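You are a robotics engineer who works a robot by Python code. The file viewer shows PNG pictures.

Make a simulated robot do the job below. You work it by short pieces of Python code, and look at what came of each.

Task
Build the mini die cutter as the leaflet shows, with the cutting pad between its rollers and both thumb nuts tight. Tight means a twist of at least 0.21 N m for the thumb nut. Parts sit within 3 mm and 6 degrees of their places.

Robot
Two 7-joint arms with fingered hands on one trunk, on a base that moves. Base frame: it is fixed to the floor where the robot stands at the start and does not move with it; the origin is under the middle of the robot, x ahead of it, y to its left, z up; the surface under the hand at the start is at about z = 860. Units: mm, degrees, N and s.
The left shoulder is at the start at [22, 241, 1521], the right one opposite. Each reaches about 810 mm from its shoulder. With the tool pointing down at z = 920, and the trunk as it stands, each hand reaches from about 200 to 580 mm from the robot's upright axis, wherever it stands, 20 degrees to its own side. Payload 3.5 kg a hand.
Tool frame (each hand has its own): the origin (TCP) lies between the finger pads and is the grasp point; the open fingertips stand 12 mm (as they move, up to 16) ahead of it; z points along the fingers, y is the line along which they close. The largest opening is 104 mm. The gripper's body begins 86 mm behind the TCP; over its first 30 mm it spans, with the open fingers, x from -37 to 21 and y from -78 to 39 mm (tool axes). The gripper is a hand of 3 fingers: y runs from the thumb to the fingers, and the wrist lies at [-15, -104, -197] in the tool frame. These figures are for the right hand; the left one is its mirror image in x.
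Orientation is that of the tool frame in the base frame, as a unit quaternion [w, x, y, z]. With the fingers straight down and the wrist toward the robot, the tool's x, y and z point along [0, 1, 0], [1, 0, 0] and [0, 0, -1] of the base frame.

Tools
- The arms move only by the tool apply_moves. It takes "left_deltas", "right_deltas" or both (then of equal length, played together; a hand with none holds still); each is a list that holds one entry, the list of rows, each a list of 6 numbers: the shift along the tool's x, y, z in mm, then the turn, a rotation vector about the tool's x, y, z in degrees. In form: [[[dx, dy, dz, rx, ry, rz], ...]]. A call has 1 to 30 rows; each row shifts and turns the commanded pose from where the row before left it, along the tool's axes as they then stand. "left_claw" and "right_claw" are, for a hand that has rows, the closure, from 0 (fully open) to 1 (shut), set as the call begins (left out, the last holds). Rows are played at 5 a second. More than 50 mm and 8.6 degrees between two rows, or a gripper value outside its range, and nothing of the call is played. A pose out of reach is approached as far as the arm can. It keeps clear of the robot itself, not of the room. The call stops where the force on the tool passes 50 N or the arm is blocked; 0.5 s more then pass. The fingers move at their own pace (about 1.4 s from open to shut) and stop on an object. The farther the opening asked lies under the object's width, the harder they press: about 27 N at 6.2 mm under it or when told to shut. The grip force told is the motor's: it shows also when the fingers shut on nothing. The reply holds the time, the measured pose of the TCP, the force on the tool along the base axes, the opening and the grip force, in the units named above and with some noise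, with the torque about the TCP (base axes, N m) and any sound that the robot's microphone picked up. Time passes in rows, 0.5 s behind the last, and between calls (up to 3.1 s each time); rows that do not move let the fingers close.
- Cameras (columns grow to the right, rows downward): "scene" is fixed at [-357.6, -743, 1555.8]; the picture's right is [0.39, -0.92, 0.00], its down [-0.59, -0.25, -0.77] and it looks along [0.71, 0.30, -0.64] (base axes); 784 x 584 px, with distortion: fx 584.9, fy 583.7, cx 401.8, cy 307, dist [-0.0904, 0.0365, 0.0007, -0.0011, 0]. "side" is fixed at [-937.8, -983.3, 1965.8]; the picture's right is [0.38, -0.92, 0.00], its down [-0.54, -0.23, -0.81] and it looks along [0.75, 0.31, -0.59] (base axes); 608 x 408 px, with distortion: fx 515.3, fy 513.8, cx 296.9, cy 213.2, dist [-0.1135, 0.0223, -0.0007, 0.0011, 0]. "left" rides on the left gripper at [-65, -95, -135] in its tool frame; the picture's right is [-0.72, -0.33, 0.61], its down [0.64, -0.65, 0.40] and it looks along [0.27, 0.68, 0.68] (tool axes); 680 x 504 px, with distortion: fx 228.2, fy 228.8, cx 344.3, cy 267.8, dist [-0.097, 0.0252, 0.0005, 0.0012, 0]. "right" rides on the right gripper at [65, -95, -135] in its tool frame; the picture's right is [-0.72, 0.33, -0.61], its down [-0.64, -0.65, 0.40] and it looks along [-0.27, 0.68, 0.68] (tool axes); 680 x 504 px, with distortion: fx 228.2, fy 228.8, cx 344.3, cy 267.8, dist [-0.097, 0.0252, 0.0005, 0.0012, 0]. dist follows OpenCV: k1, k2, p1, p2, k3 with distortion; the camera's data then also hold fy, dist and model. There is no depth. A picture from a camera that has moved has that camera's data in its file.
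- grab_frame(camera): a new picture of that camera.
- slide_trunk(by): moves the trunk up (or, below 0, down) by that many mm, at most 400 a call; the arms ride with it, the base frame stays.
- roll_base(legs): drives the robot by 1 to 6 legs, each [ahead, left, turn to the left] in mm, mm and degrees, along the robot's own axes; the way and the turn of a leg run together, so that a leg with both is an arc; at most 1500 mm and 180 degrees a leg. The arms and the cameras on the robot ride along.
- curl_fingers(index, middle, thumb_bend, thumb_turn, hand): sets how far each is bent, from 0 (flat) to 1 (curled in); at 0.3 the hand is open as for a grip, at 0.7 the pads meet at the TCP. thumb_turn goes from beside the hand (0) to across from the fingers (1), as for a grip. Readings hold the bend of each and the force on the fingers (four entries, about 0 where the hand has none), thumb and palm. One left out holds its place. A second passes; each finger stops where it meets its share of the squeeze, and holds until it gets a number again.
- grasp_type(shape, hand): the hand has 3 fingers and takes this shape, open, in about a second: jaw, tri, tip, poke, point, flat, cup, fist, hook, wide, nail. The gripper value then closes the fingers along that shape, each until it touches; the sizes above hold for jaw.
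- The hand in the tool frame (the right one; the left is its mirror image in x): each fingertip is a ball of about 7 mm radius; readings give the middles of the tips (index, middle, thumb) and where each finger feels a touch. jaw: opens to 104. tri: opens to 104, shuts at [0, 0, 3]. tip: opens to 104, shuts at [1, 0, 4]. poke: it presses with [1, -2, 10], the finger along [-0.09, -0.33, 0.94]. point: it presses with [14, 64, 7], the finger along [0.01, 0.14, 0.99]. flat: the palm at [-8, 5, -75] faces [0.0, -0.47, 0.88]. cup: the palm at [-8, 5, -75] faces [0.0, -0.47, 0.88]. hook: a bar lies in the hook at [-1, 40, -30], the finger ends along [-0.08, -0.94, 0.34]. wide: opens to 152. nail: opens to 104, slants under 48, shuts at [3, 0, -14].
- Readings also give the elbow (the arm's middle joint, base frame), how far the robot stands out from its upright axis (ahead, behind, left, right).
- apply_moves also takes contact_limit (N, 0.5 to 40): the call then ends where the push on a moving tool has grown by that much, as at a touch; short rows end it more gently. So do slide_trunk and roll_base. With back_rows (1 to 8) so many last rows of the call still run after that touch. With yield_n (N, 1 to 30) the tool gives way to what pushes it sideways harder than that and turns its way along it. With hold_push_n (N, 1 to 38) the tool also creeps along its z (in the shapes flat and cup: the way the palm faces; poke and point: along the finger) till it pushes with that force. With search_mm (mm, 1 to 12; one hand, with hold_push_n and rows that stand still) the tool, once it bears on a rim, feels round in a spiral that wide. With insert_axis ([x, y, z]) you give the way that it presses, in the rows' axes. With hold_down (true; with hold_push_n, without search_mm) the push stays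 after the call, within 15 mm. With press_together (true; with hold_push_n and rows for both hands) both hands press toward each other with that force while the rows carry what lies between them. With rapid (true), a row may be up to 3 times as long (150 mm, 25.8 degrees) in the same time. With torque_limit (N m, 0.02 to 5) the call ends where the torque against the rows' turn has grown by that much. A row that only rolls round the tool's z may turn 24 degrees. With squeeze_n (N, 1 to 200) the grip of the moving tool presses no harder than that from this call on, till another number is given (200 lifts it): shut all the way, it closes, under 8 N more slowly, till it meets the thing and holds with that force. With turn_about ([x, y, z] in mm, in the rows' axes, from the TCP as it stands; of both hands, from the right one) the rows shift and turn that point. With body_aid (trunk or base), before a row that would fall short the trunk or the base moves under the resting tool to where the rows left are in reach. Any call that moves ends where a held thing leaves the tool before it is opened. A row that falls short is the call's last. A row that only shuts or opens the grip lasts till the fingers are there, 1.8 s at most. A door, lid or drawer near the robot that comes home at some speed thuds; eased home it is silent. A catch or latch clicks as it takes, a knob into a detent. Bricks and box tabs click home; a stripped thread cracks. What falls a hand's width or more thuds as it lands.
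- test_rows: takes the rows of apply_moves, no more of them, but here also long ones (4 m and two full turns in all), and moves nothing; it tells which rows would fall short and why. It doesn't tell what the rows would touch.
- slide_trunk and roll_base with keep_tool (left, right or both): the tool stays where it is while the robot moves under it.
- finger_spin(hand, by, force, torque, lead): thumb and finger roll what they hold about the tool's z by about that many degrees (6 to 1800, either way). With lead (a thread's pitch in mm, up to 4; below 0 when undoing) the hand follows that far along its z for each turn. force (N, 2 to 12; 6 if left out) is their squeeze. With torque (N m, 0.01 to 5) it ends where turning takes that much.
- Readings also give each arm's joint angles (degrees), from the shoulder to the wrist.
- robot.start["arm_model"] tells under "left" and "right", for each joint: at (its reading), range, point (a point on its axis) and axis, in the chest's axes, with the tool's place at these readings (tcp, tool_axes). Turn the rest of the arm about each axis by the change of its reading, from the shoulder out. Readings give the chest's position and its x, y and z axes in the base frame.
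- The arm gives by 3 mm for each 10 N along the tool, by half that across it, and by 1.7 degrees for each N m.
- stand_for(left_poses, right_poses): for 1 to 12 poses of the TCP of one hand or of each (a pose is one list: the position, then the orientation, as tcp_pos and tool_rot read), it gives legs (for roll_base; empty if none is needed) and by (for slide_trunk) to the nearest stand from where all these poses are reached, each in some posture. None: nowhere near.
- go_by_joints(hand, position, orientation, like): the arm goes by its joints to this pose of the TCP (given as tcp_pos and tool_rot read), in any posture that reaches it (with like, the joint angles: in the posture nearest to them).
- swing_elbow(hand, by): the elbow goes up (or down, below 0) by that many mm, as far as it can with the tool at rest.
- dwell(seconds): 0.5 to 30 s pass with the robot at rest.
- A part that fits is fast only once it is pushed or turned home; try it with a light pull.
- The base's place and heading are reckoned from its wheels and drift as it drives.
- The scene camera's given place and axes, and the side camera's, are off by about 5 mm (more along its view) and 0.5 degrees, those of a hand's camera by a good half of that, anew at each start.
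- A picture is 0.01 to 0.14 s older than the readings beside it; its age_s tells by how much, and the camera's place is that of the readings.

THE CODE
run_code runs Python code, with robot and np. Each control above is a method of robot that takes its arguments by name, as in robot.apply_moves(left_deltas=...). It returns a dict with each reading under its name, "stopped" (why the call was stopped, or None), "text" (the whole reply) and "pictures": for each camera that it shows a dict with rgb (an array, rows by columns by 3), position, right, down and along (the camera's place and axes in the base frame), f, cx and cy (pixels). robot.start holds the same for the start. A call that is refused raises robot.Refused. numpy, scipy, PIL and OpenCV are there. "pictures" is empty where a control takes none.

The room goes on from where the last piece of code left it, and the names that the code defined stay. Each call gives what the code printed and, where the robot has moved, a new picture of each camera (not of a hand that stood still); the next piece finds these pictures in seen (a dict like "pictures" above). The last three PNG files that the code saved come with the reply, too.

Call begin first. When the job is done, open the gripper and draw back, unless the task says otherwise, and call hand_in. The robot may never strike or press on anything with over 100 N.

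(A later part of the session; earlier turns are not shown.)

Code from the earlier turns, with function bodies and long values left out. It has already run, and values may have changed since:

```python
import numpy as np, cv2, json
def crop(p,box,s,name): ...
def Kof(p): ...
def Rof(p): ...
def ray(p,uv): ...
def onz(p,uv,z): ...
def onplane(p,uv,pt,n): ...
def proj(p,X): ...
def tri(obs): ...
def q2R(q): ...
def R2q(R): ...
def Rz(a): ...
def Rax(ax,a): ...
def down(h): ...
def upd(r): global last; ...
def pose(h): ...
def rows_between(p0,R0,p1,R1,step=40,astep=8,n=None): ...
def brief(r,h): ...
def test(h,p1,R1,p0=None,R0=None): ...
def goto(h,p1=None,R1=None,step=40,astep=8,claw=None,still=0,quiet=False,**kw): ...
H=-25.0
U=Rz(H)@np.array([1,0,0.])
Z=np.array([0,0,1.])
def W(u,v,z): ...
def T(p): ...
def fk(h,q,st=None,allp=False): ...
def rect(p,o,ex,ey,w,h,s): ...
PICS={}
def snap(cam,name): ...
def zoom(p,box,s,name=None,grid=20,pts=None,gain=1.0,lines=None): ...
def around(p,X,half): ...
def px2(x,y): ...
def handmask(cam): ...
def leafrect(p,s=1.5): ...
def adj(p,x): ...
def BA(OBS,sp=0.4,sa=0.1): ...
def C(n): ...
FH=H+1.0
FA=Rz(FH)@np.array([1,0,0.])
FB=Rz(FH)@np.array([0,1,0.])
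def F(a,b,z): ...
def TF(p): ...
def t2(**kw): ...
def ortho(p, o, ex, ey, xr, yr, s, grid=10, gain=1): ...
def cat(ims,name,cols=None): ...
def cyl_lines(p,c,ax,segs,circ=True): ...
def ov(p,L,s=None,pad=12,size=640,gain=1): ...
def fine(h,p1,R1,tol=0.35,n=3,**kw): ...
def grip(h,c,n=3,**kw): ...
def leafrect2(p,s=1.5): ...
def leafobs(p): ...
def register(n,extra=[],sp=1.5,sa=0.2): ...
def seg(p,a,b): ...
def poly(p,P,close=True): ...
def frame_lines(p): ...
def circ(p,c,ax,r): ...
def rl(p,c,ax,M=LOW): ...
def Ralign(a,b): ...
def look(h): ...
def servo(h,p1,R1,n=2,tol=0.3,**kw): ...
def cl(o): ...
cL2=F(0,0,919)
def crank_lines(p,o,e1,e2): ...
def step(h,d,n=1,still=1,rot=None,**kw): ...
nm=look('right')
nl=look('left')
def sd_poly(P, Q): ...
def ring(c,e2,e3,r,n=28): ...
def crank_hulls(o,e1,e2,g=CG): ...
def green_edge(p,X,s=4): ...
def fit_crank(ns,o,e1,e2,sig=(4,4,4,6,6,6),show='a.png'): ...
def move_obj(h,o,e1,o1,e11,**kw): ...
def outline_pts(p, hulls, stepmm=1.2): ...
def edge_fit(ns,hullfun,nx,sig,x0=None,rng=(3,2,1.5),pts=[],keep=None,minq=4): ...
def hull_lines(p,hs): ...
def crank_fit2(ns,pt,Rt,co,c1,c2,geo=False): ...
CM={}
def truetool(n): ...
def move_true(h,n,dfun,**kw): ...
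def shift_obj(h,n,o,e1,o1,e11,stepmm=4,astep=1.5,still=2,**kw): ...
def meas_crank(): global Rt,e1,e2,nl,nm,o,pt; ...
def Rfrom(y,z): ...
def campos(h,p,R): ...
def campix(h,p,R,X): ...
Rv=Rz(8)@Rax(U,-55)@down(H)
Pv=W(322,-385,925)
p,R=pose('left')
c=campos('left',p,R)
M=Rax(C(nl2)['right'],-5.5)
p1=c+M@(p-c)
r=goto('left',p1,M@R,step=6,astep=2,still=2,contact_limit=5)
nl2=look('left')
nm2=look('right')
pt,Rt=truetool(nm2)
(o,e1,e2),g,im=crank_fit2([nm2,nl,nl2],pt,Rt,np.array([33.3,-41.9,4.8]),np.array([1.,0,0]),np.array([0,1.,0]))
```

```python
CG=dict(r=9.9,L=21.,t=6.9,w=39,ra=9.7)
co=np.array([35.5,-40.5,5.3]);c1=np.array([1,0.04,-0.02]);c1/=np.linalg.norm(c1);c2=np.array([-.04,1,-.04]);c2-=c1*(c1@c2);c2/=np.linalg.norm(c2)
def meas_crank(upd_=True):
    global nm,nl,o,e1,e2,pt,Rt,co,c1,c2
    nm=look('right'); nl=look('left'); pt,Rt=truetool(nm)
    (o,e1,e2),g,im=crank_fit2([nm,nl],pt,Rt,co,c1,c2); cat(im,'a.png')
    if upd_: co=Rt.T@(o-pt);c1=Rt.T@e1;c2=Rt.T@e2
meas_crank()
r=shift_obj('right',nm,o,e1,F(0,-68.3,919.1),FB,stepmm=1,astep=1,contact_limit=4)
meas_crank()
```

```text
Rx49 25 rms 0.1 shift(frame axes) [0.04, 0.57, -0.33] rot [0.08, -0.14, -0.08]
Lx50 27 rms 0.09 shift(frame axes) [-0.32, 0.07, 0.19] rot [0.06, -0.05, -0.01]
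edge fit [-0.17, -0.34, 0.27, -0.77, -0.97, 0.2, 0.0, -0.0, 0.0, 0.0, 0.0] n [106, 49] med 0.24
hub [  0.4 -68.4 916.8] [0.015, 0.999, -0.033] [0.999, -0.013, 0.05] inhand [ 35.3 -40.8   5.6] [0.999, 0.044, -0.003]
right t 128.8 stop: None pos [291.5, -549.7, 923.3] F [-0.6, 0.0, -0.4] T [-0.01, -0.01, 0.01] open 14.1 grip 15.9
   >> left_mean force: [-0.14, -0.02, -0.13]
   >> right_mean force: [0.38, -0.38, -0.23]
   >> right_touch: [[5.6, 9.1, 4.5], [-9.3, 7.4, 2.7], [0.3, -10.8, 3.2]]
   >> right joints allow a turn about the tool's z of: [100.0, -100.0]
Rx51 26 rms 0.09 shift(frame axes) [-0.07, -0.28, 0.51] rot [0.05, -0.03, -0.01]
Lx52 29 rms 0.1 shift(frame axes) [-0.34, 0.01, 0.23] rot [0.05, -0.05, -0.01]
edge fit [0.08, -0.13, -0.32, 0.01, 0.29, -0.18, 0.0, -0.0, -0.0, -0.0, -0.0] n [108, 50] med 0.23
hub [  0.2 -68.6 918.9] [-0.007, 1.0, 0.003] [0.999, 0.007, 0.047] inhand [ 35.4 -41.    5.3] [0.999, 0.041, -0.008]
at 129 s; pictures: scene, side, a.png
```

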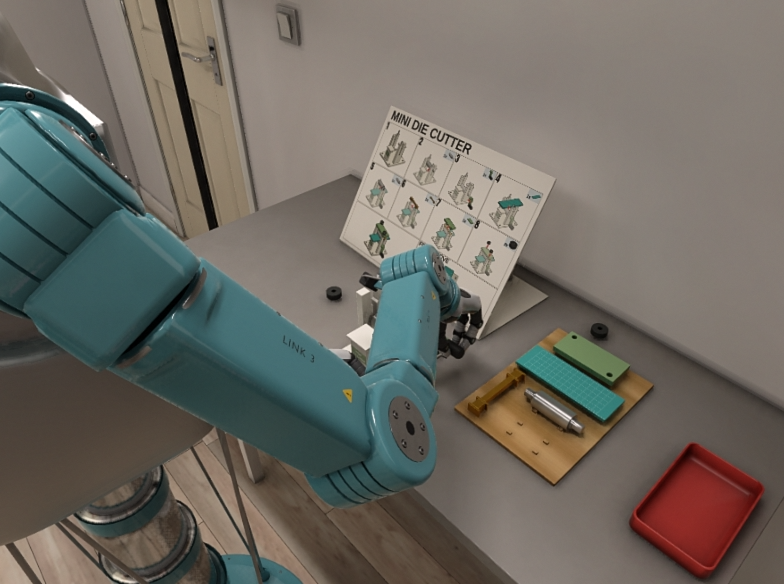

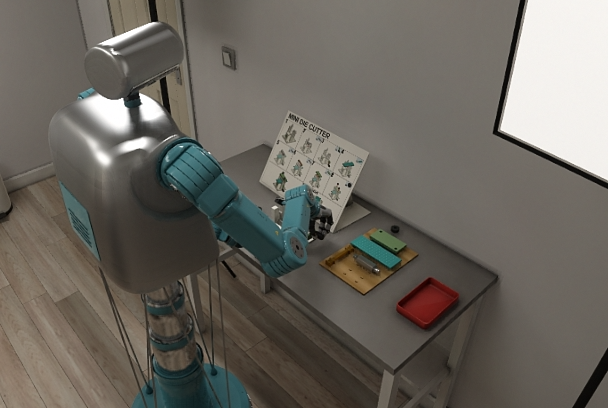

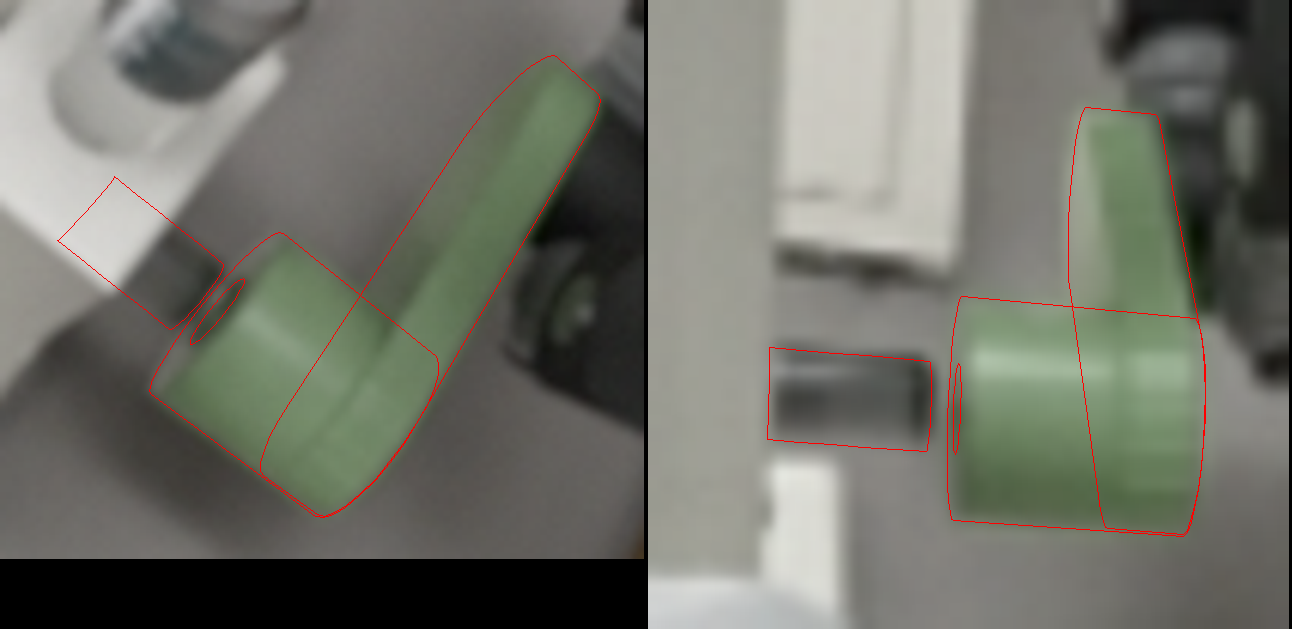

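```python
import io,contextlib
def mq():
    b=io.StringIO()
    with contextlib.redirect_stdout(b): meas_crank()
    print(b.getvalue().strip().split('\n')[-1],'tool',TF(pt))
for i in range(3):
    t=TF(o); d=FB*1.6-FA*0.6*np.clip(t[0],-1,1)-Z*0.6*np.clip(t[2]-919.1,-1,1)
    r=step('right',d,n=2,still=1,contact_limit=4); mq()
```

```text
hub [ -0.4 -66.8 920.2] [-0.003, 1.0, -0.015] [0.999, 0.004, 0.038] inhand [ 35.4 -41.1   5.1] [0.999, 0.042, 0.009] tool [  42.3 -100.3  925.2]
hub [ -0.3 -66.3 919.6] [-0.019, 1.0, -0.006] [0.999, 0.019, 0.045] inhand [ 34.8 -41.4   5.2] [1.0, 0.028, -0.0] tool [ 42.7 -99.1 924.7]
hub [ -0.4 -64.3 920.2] [-0.015, 1.0, 0.019] [0.999, 0.014, 0.045] inhand [ 35.1 -41.3   4.6] [0.999, 0.033, -0.025] tool [ 42.6 -97.4 924.6]
at 131 s; pictures: scene, right, side, a.png
```

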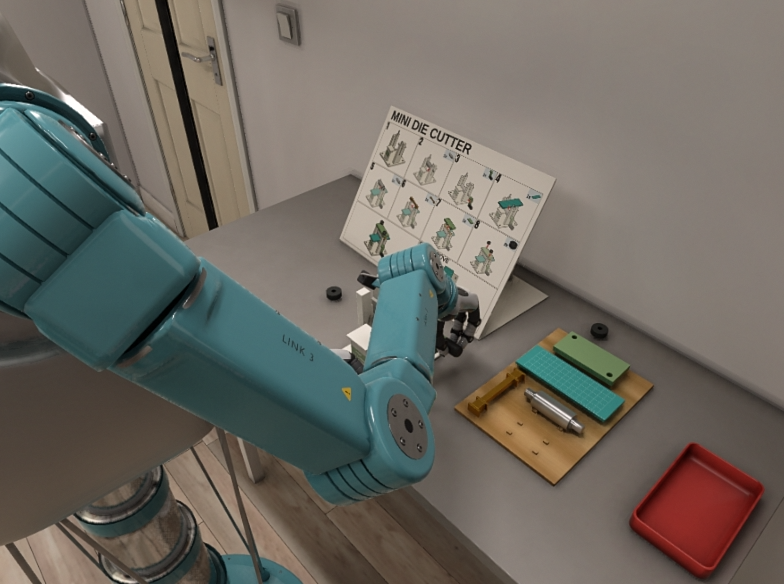

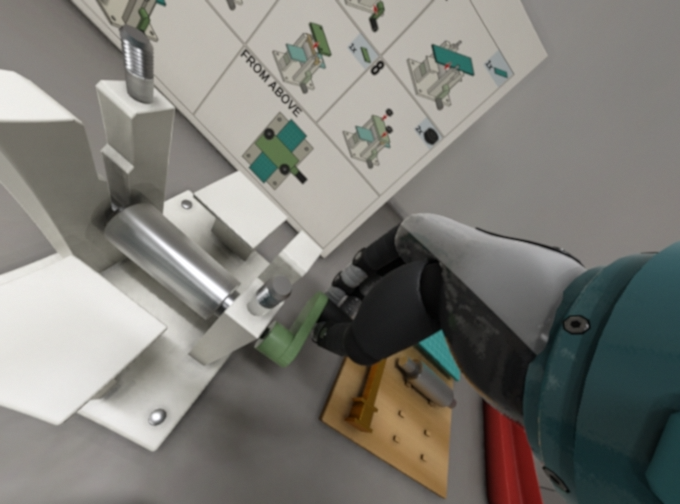

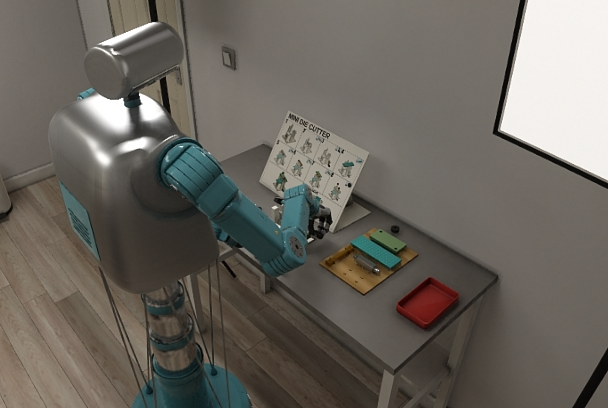

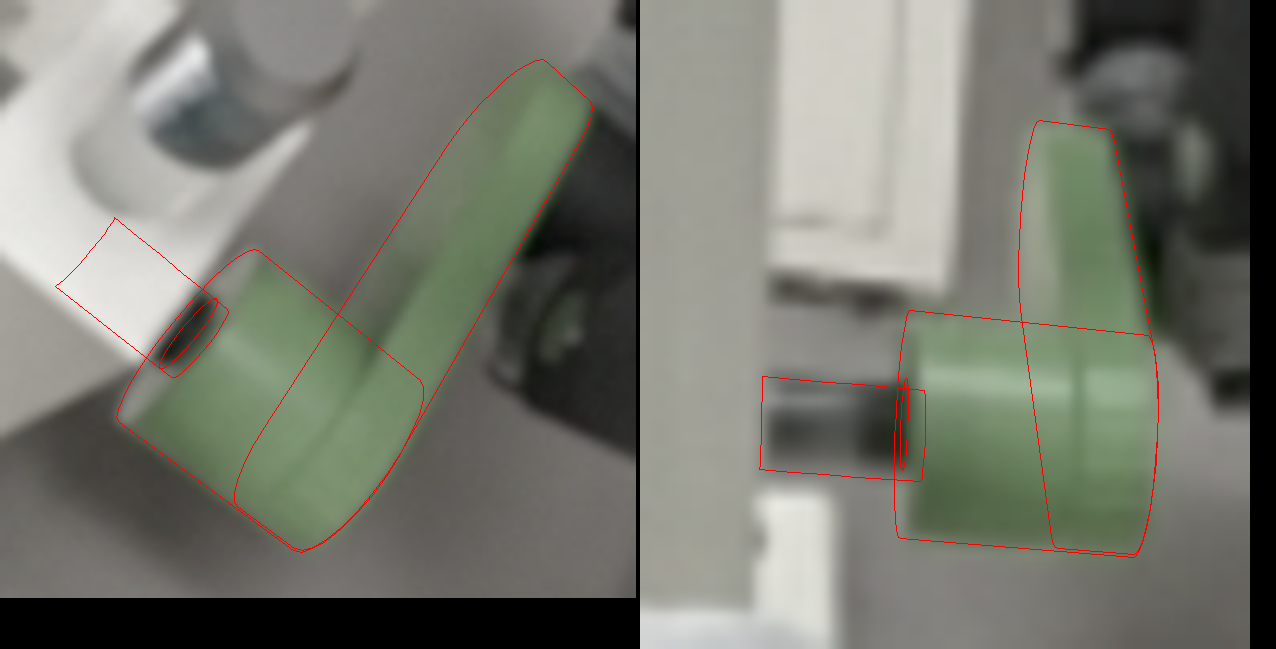

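```python
for i in range(3):
    r=step('right',FB*2-Z*0.1,n=2,still=1,contact_limit=4); mq(); print(r['stopped'],r['right_ft_force'])
    if r['stopped'] or co[0]<32: break
```

```text
hub [ -0.  -62.3 920.3] [-0.011, 1.0, 0.026] [0.999, 0.01, 0.035] inhand [ 35.3 -41.3   3.8] [0.999, 0.035, -0.031] tool [ 42.9 -95.6 924. ]
None [0.3, 0.8, 0.1]
hub [ -0.3 -60.3 920.6] [-0.009, 0.999, 0.035] [0.999, 0.008, 0.032] inhand [ 35.3 -41.4   3.4] [0.999, 0.037, -0.041] tool [ 42.7 -93.6 924. ]
None [-0.1, 0.2, -0.5]
hub [ -0.6 -58.3 920.8] [-0.016, 0.999, 0.031] [0.999, 0.015, 0.035] inhand [ 35.2 -41.5   3.7] [0.999, 0.029, -0.038] tool [ 42.4 -91.5 924.3]
None [0.0, -0.6, 0.6]
at 134 s; pictures: scene, right, side, a.png
```

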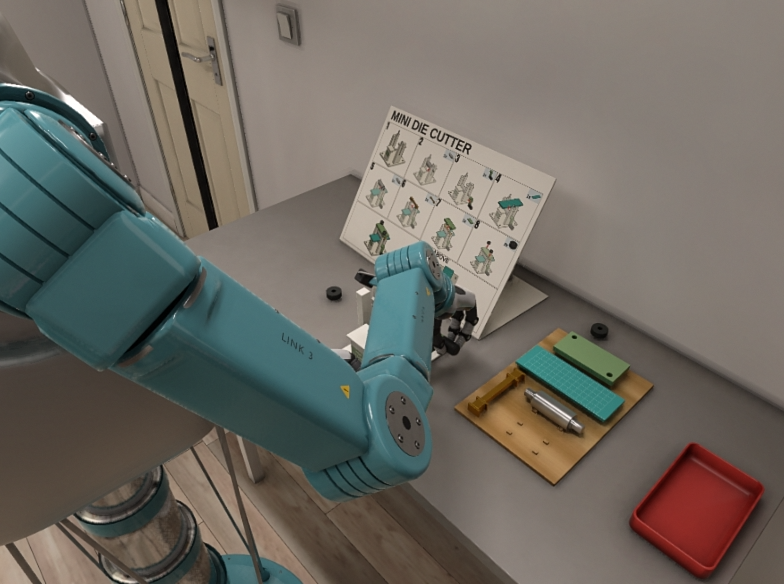

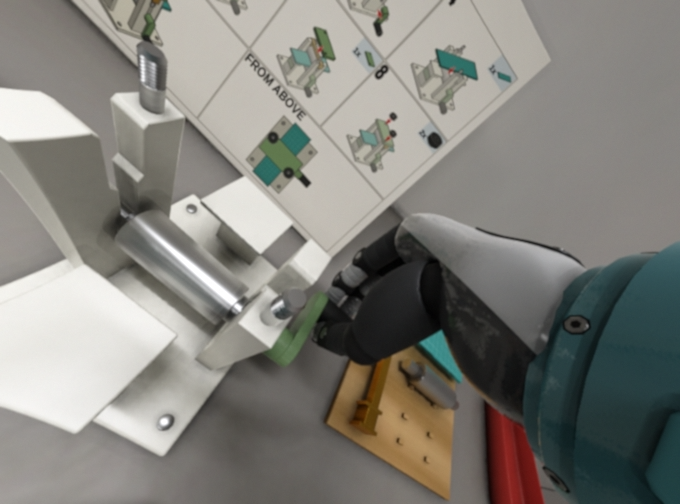

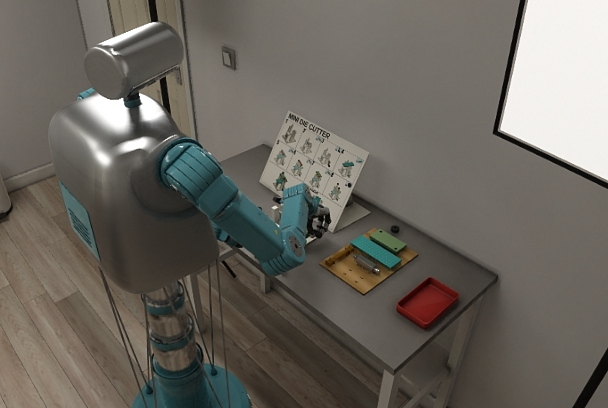

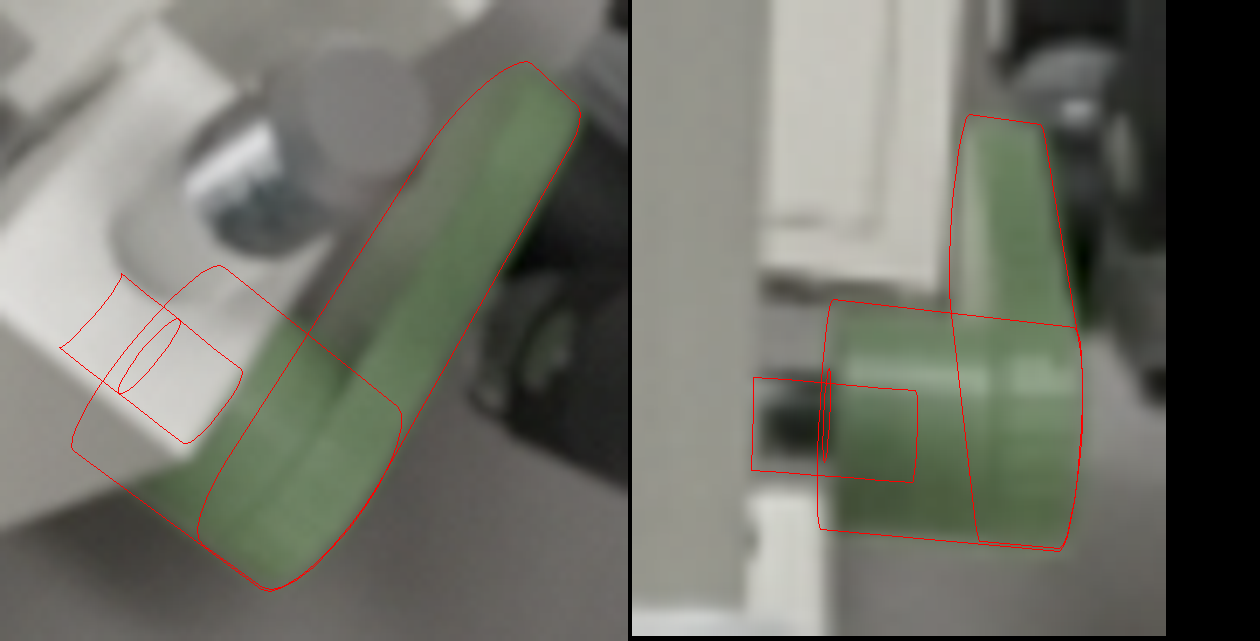

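```python
for i in range(4):
    r=step('right',FB*1.8-Z*0.3,n=2,still=2,contact_limit=4); mq(); brief(r,'right')
    if r['stopped'] or co[0]<32 or 'sound' in r['text']: break
```

```text
hub [ -0.3 -56.6 920.1] [-0.013, 0.999, -0.036] [0.999, 0.014, 0.026] inhand [ 34.8 -41.4   4.3] [0.999, 0.033, 0.03] tool [ 42.6 -89.4 924.3]
right t 134.6 stop: None pos [296.5, -538.7, 924.3] F [0.5, -1.0, -0.1] T [0.01, -0.01, 0.0] open 14.1 grip 16.9
   >> left_mean force: [0.1, -0.2, -0.26]
   >> right_mean force: [-0.25, -0.19, 0.17]
   >> right_touch: [[5.9, 8.9, 4.3], [-10.8, 8.6, 3.1], [0.0, -11.0, 3.4]]
   >> right joints allow a turn about the tool's z of: [100.0, -100.0]
hub [  0.1 -55.1 919.9] [-0.008, 1.0, -0.001] [1.0, 0.008, 0.016] inhand [ 34.8 -40.8   3.8] [0.999, 0.038, -0.004] tool [ 42.5 -88.  923.6]
right t 135.6 stop: None pos [298.1, -537.6, 924.2] F [0.5, -1.2, 0.4] T [0.04, -0.02, -0.02] open 14.1 grip 15.8
   >> left_mean force: [0.43, -0.12, 0.16]
   >> right_mean force: [-0.18, -0.19, 0.2]
   >> right_touch: [[6.5, 8.9, 3.5], [-10.0, 7.1, 3.8], [0.0, -10.3, 3.0]]
   >> right joints allow a turn about the tool's z of: [100.0, -100.0]
hub [  0.8 -52.3 922.3] [0.017, 1.0, 0.015] [0.998, -0.016, -0.049] inhand [ 35.7 -40.    1.7] [0.998, 0.063, -0.02] tool [ 42.4 -86.1 923.9]
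right t 136.6 stop: None pos [299.8, -535.6, 923.3] F [0.1, 0.2, 0.6] T [0.02, 0.02, -0.01] open 14.1 grip 15.8
   >> left_mean force: [0.26, -0.23, -0.38]
   >> right_mean force: [0.12, -0.63, 0.67]
   >> right_touch: [[5.9, 9.5, 4.3], [-11.4, 7.6, 2.8], [1.0, -10.4, 3.3]]
   >> right joints allow a turn about the tool's z of: [90.0, -100.0]
hub [  0.4 -52.6 919.8] [-0.016, 1.0, -0.002] [1.0, 0.016, -0.017] inhand [ 34.  -40.8   3.3] [1.0, 0.031, -0.003] tool [ 42.8 -84.6 922.9]
right t 137.6 stop: None pos [300.1, -533.4, 922.7] F [0.3, -2.0, 1.4] T [0.04, 0.02, 0.0] open 14.1 grip 16.2
   >> left_mean force: [0.01, 0.27, -0.12]
   >> right_mean force: [0.37, -1.08, 0.76]
   >> right_touch: [[7.0, 9.4, 3.9], [-10.8, 8.9, 2.7], [-0.6, -10.8, 2.6]]
   >> right joints allow a turn about the tool's z of: [90.0, -100.0]
at 138 s; pictures: scene, right, side, a.png
```

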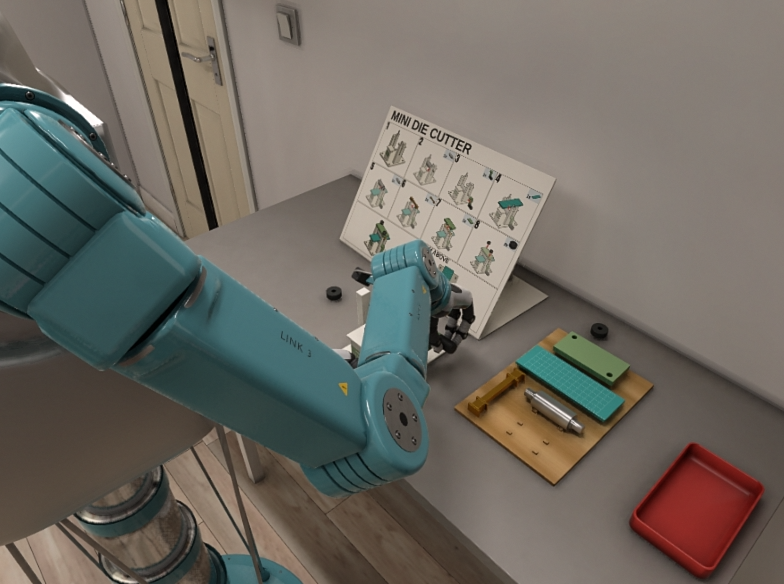

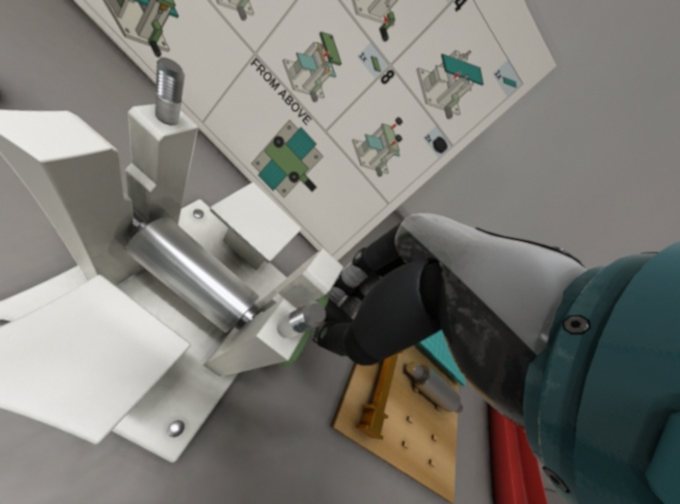

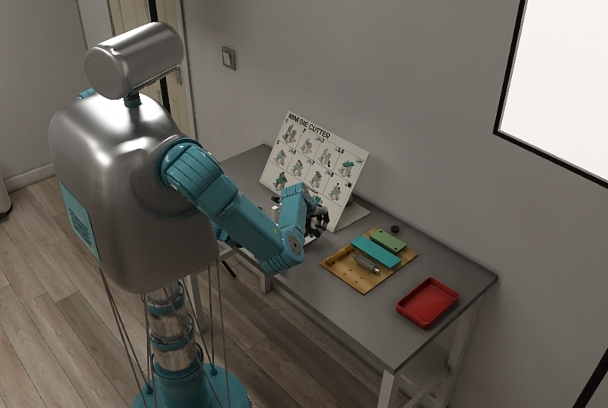

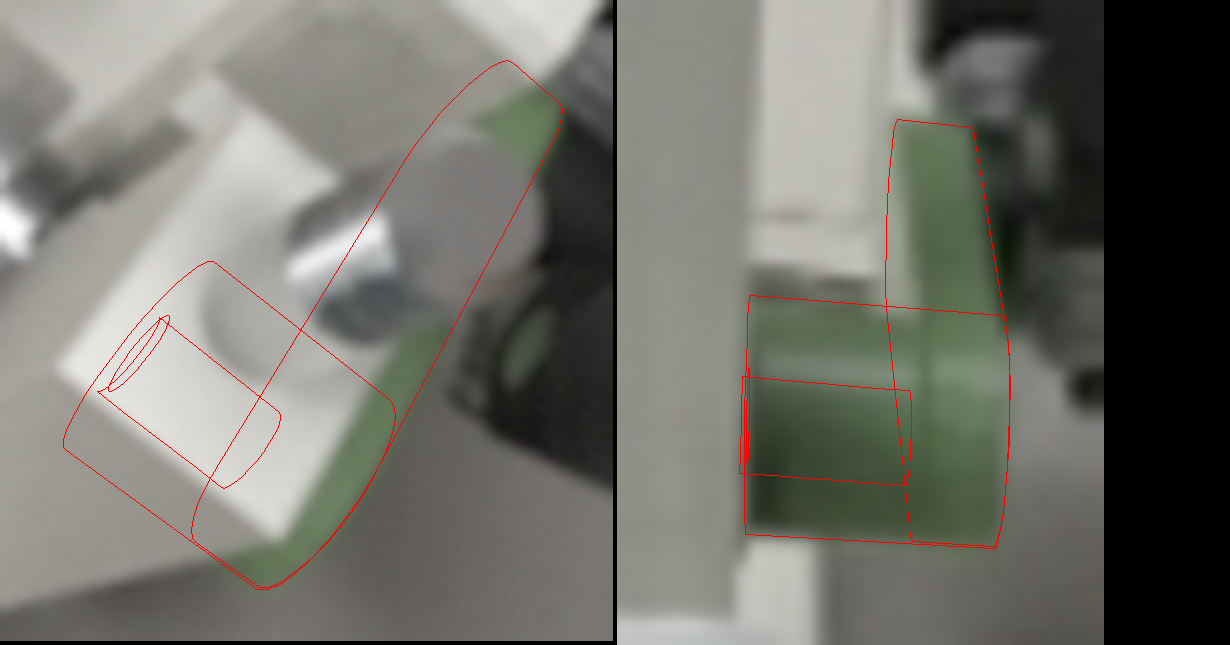

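```python
def lowcrop(n,s=9): return zoom(PICS[n],around(C(n),F(0,-55,919),36),s,grid=10,gain=1.3)
ims=[lowcrop(nl)]
r=step('right',FB*3,n=3,still=2,contact_limit=5); brief(r,'right'); ims.append(lowcrop(look('left')))
r=step('right',-FB*8,n=5,still=2,contact_limit=4); brief(r,'right'); ims.append(lowcrop(look('left')))
nm=look('right'); print(TF(truetool(nm)[0]))
cat(ims,'a.png',2)
```

```text
right t 138.8 stop: None pos [299.4, -532.8, 922.8] F [-1.2, -4.7, 1.2] T [0.02, 0.04, -0.05] open 14.1 grip 16.0
   >> left_mean force: [0.02, 0.3, -0.29]
   >> right_mean force: [-1.63, -4.75, 0.51]
   >> right_touch: [[6.0, 9.0, 3.7], [-11.1, 8.4, 2.8], [-1.9, -10.8, 2.9]]
   >> right joints allow a turn about the tool's z of: [90.0, -100.0]
   >> heard: snap
Lx73 29 rms 0.12 shift(frame axes) [-0.45, 0.15, 0.1] rot [0.07, -0.03, 0.0]
right t 140.5 stop: None pos [297.7, -538.4, 922.2] F [0.2, 0.8, 1.1] T [0.02, 0.06, 0.02] open 14.9 grip 15.7
   >> left_mean force: [-0.12, -0.05, -0.02]
   >> right_mean force: [-0.19, 1.52, 0.69]
   >> right_touch: [[5.9, 8.4, 3.1], [-11.5, 7.2, 2.7], [1.8, -10.8, 2.7]]
   >> right joints allow a turn about the tool's z of: [100.0, -100.0]
Lx74 29 rms 0.09 shift(frame axes) [-0.3, -0.03, 0.13] rot [0.06, -0.05, -0.02]
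Rx75 27 rms 0.11 shift(frame axes) [0.28, -1.36, 0.27] rot [0.03, -0.06, 0.01]
[ 42.2 -88.2 923. ]
at 141 s; pictures: scene, right, side, a.png
```

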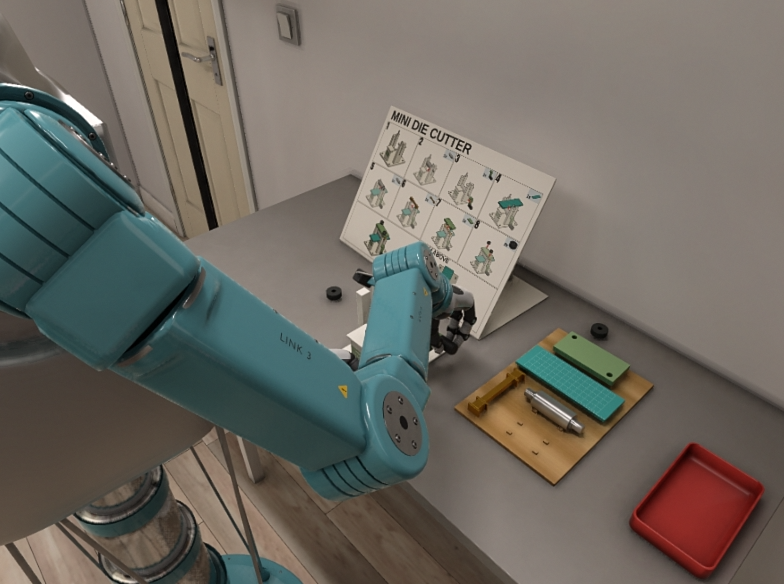

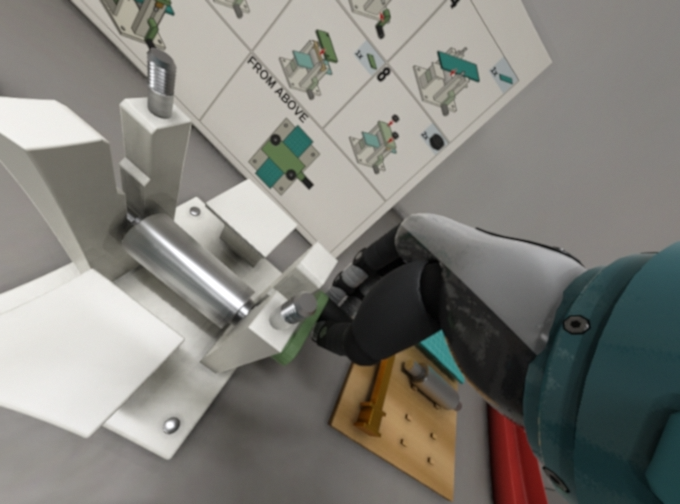

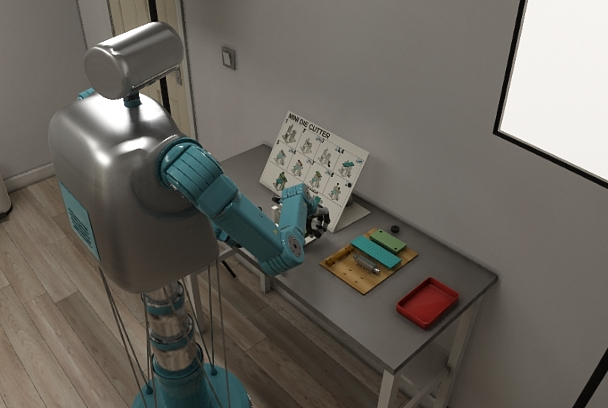

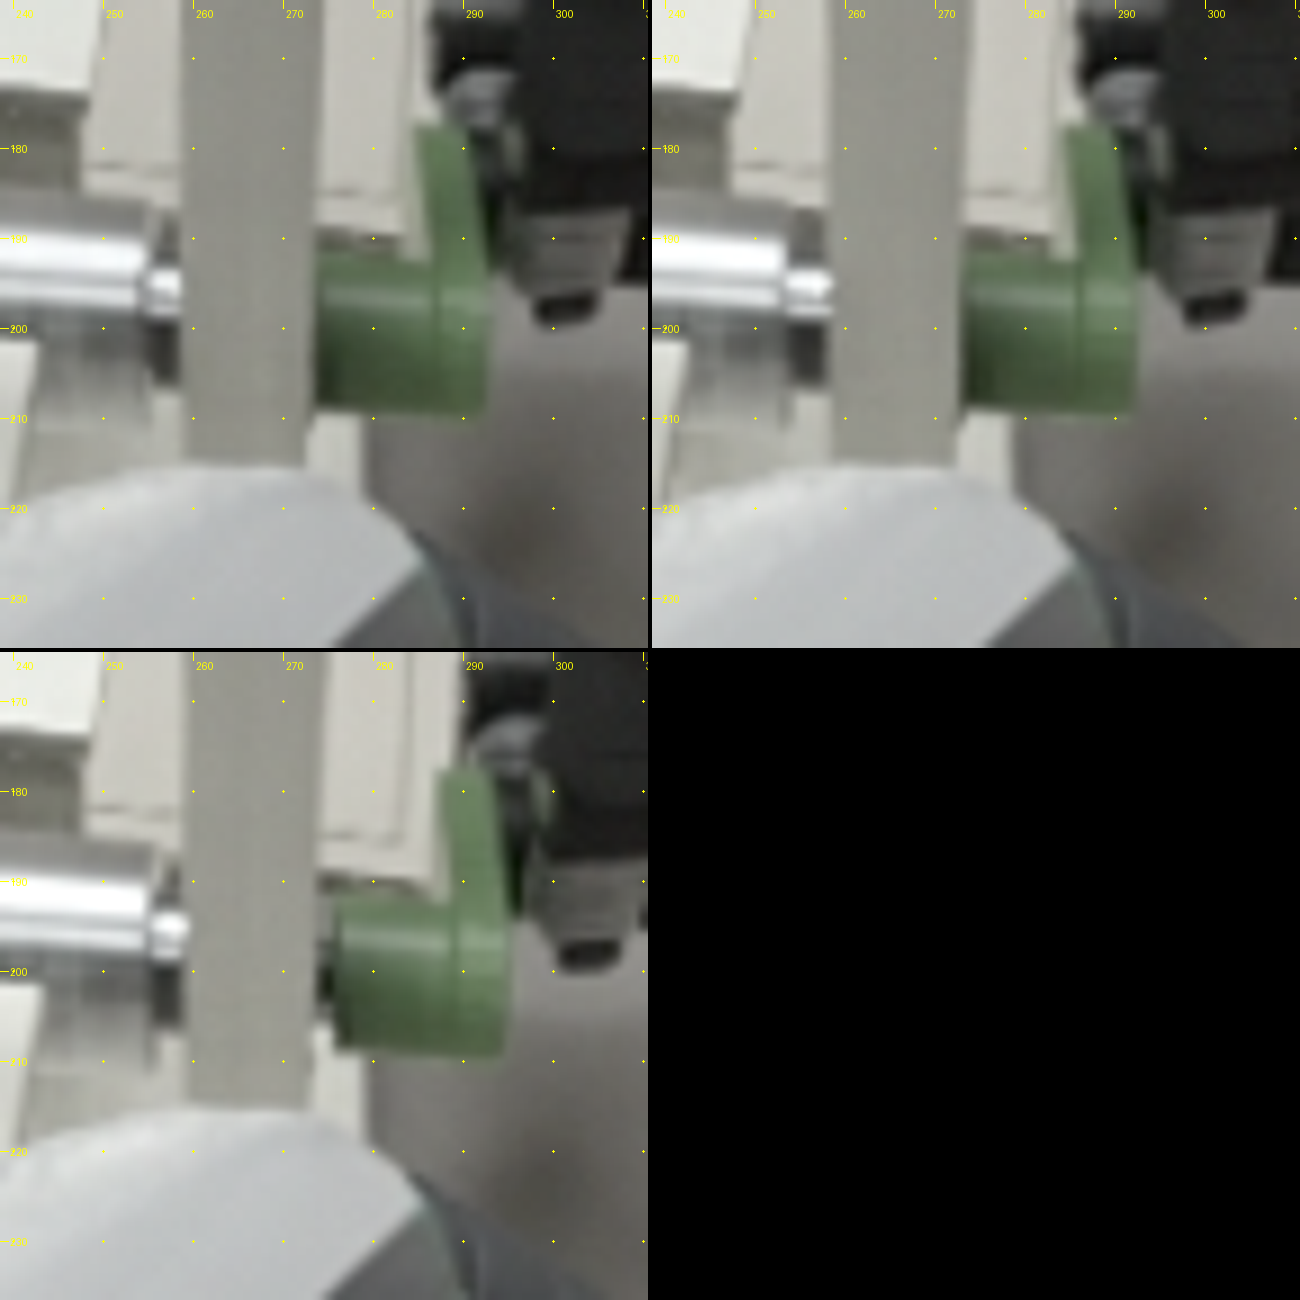

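```python
r=step('right',FB*3,n=2,still=1,contact_limit=4)
nm=look('right'); pt,Rt=truetool(nm)
ax0=F(0,0,919.7); rows=[]; p0,R0=pt,Rt
for i in range(1,11):
    M=Rax(FB,3.5*i); p1=ax0+M@(pt-ax0); R1=M@Rt; rows+=rows_between(p0,R0,p1,R1,n=1); p0,R0=p1,R1
print(TF(p0)); print(robot.test_rows(right_deltas=[rows])['text'])
r=upd(robot.apply_moves(right_deltas=[rows+[[0.]*6]],contact_limit=5)); brief(r,'right')
```

```text
Rx76 27 rms 0.1 shift(frame axes) [1.25, -0.23, 0.43] rot [0.07, -0.08, 0.02]
[ 37.  -86.8 898.2]
every row is in reach
right fingertips at the last pose, as now bent (base frame): [[304.0, -530.0, 887.0], [298.0, -546.0, 887.0], [281.0, -528.0, 905.0]]
right t 143.9 stop: None pos [293.1, -533.2, 899.0] F [-0.3, -0.4, 3.4] T [0.03, 0.02, 0.05] open 14.8 grip 15.7
   >> right_touch: [[6.0, 7.6, 2.9], [-10.9, 7.7, 2.5], [-0.1, -12.1, 1.6]]
   >> right joints allow a turn about the tool's z of: [20.0, -20.0]
at 144 s; pictures: scene, right, side
```

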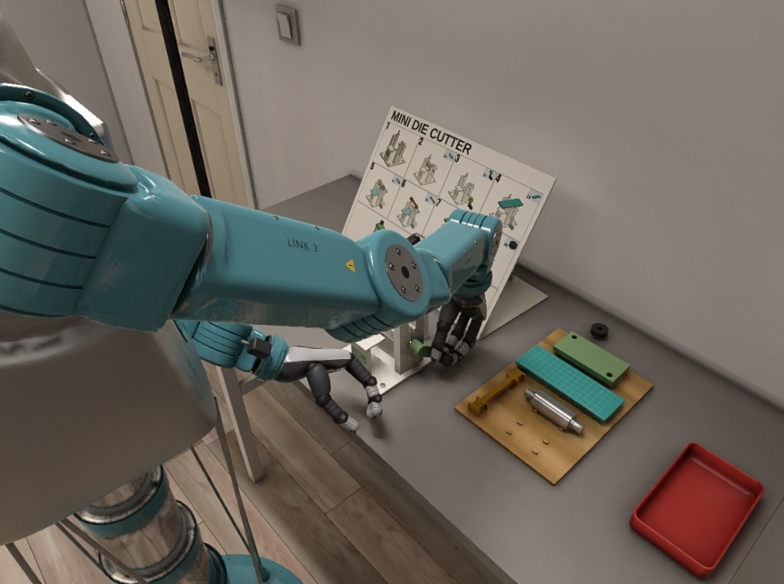

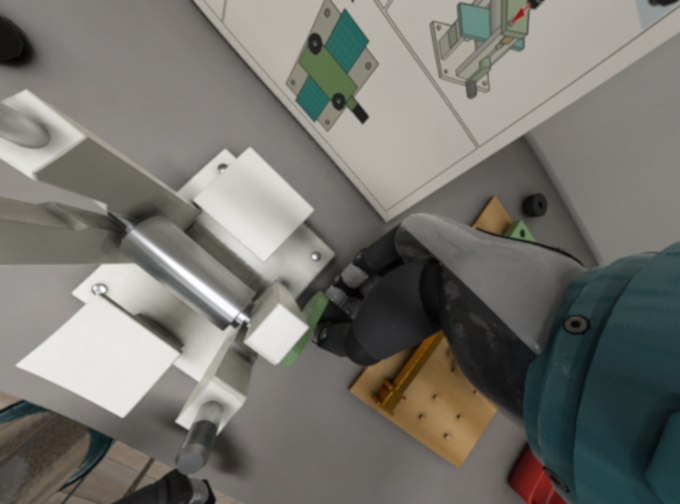

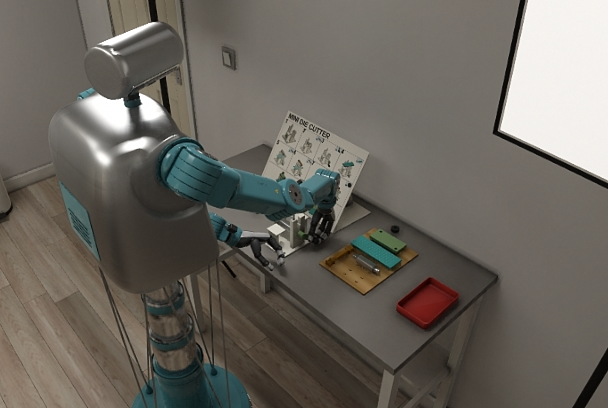

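```python
r=grip('right',cl(28),n=3)
r=step('right',-FB*35+Z*3,n=5,still=1,contact_limit=5); brief(r,'right')
r=goto('right',F(40,-140,990),down(FH+10),step=15,astep=5,still=1)
nm=look('right'); nl=look('left'); s2=snap('scene','S2')
cat([lowcrop(nl),zoom(PICS[nm],around(C(nm),F(0,-75,900),54),6,grid=0,gain=1.3)],'a.png')
```

```text
right t 145.5 stop: None pos [295.1, -533.0, 897.8] F [-0.3, 0.4, 0.5] T [-0.02, -0.02, -0.02] open 28.4 grip 0.1
   >> left_mean force: [-0.02, -0.08, -0.18]
   >> right_mean force: [-0.37, -0.06, 0.47]
   >> right joints allow a turn about the tool's z of: [20.0, -20.0]
   tips [[6.1, 21.4, 3.5], [-11.0, 20.3, 3.6], [0.3, -21.6, 2.4]] ff [0.0, 0.0, 0.0, 0.0, 0.0, 0.0]
right t 147.3 stop: None pos [280.1, -565.0, 900.5] F [-0.4, -0.2, 0.1] T [0.01, 0.02, -0.01] open 28.4 grip 0.1
   >> right joints allow a turn about the tool's z of: [30.0, -20.0]
right t 149.4 stop: None pos [275.3, -585.0, 991.4] F [0.2, 0.1, -0.7] T [0.02, -0.01, 0.01] open 28.4 grip 0.1
   >> right joints allow a turn about the tool's z of: [140.0, -110.0]
   err [-0.4 -0.6  1.4] ang [-0.1 -0.2  0.2]
Rx77 38 rms 0.1 shift(frame axes) [-0.37, -0.32, -1.05] rot [0.08, -0.12, 0.05]
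Lx78 32 rms 0.09 shift(frame axes) [-0.28, -0.03, 0.12] rot [0.07, -0.05, -0.02]
at 149 s; pictures: scene, right, side, a.png
```

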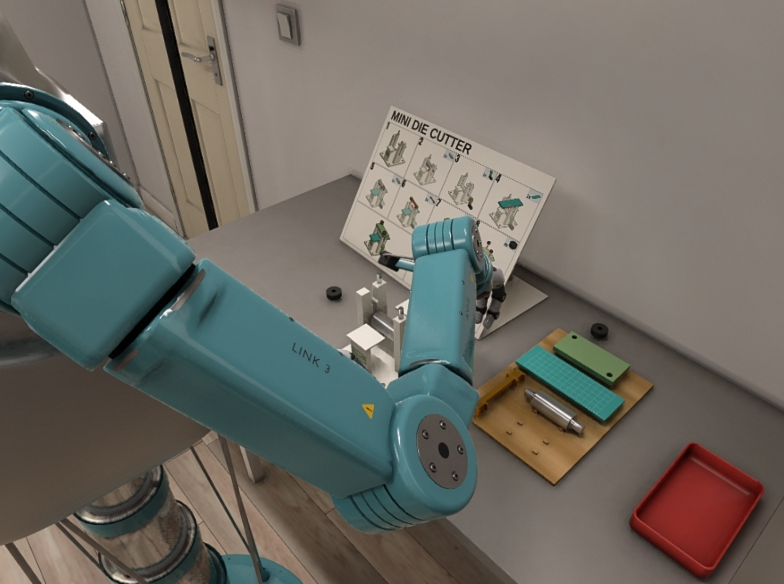

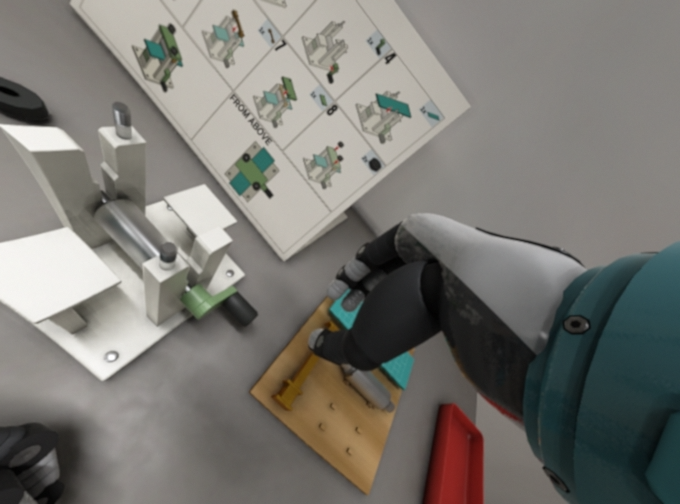

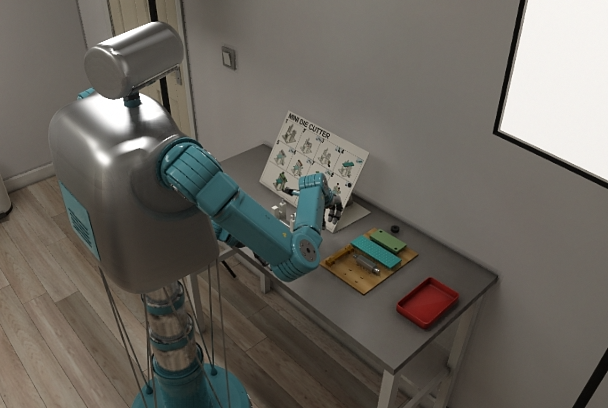

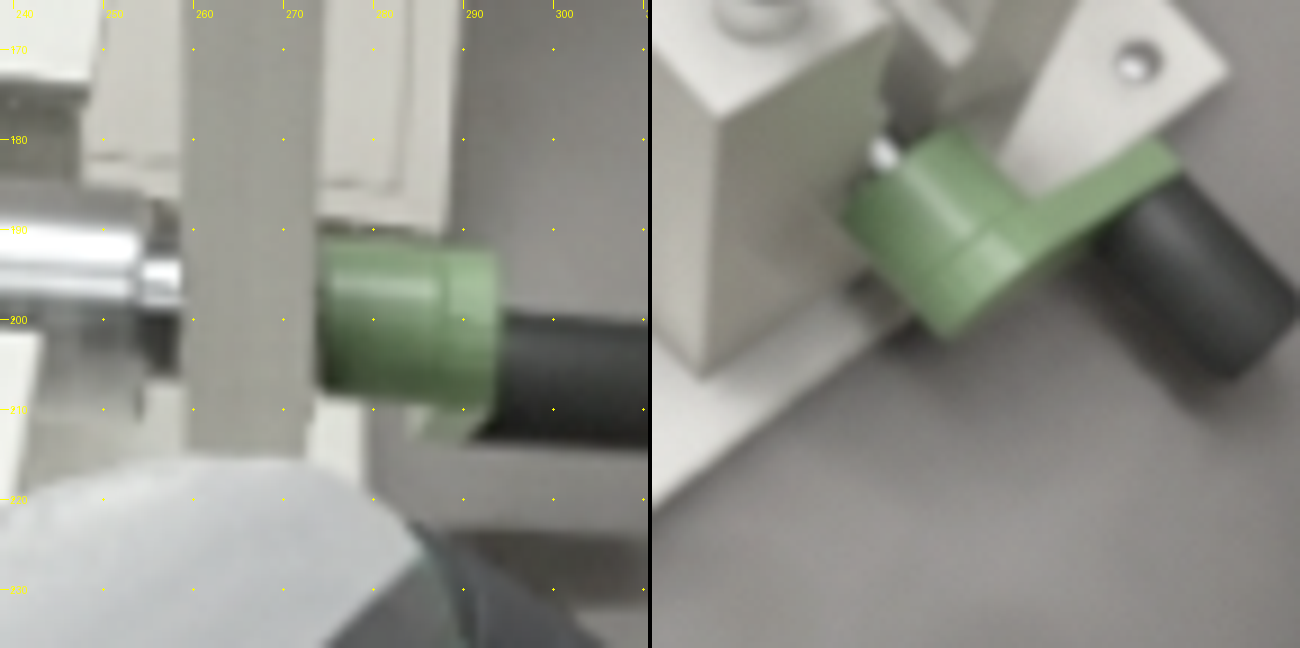

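```python
def crank_at(th,b=-53.5,z=919.7,a=0):  # th: degrees from straight down toward +a
    o=F(a,b,z); e2=FA*np.sin(np.radians(th))-Z*np.cos(np.radians(th)); e3=np.cross(FB,e2)
    hs=crank_hulls(o,FB,e2); hs.append(np.vstack([ring(o-FB*s+e2*39,e2,e3,9.5) for s in (21,51)])); return hs
def crank_angle(ns,th0,name='a.png'):
    x=edge_fit(ns,lambda x:crank_at(th0+x[0],-53.5+x[1],919.7+x[2],x[3]),4,[15,1,.5,.3],rng=(5,4,3,2,1.5))
    cat([ov(C(n),hull_lines(C(n),crank_at(th0+x[0],-53.5+x[1],919.7+x[2],x[3])),gain=1.3) for n in ns],name); print('angle',round(th0+x[0],1)); return th0+x[0]
th=crank_angle([nm,nl],52)
r=goto('right',F(28,-97,945),down(FH),claw=cl(50),step=15,still=1)
r=goto('right',F(28,-97,902),down(FH),step=8,still=1,contact_limit=4)
nm=look('right'); print(TF(truetool(nm)[0]),r['right_fingertips'])
```

```text
edge fit [-0.49, 0.14, 0.14, 0.66] n [91, 67] med 0.26
angle 51.5
right t 150.9 stop: None pos [282.1, -539.3, 945.1] F [-0.1, -0.8, -0.2] T [-0.01, -0.01, 0.02] open 49.0 grip 0.1
   >> right joints allow a turn about the tool's z of: [110.0, -120.0]
   err [-0.1  1.   0.1] ang [ 0.4  0.1 -0.1]
right t 153.2 stop: None pos [283.5, -541.4, 900.5] F [0.1, 0.3, -0.3] T [0.03, 0.0, -0.01] open 49.0 grip 0.0
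   >> right joints allow a turn about the tool's z of: [100.0, -100.0]
   err [ 1.3 -1.1 -1.5] ang [-0.  -0.2  0. ]
Rx79 21 rms 0.1 shift(frame axes) [0.34, -1.39, 1.33] rot [0.03, -0.02, 0.04]
[ 30.  -97.7 900.9] [[5.8, 32.1, 3.7], [-11.2, 31.2, 3.5], [0.1, -32.9, 2.9]]
at 153 s; pictures: scene, right, side, a.png
```

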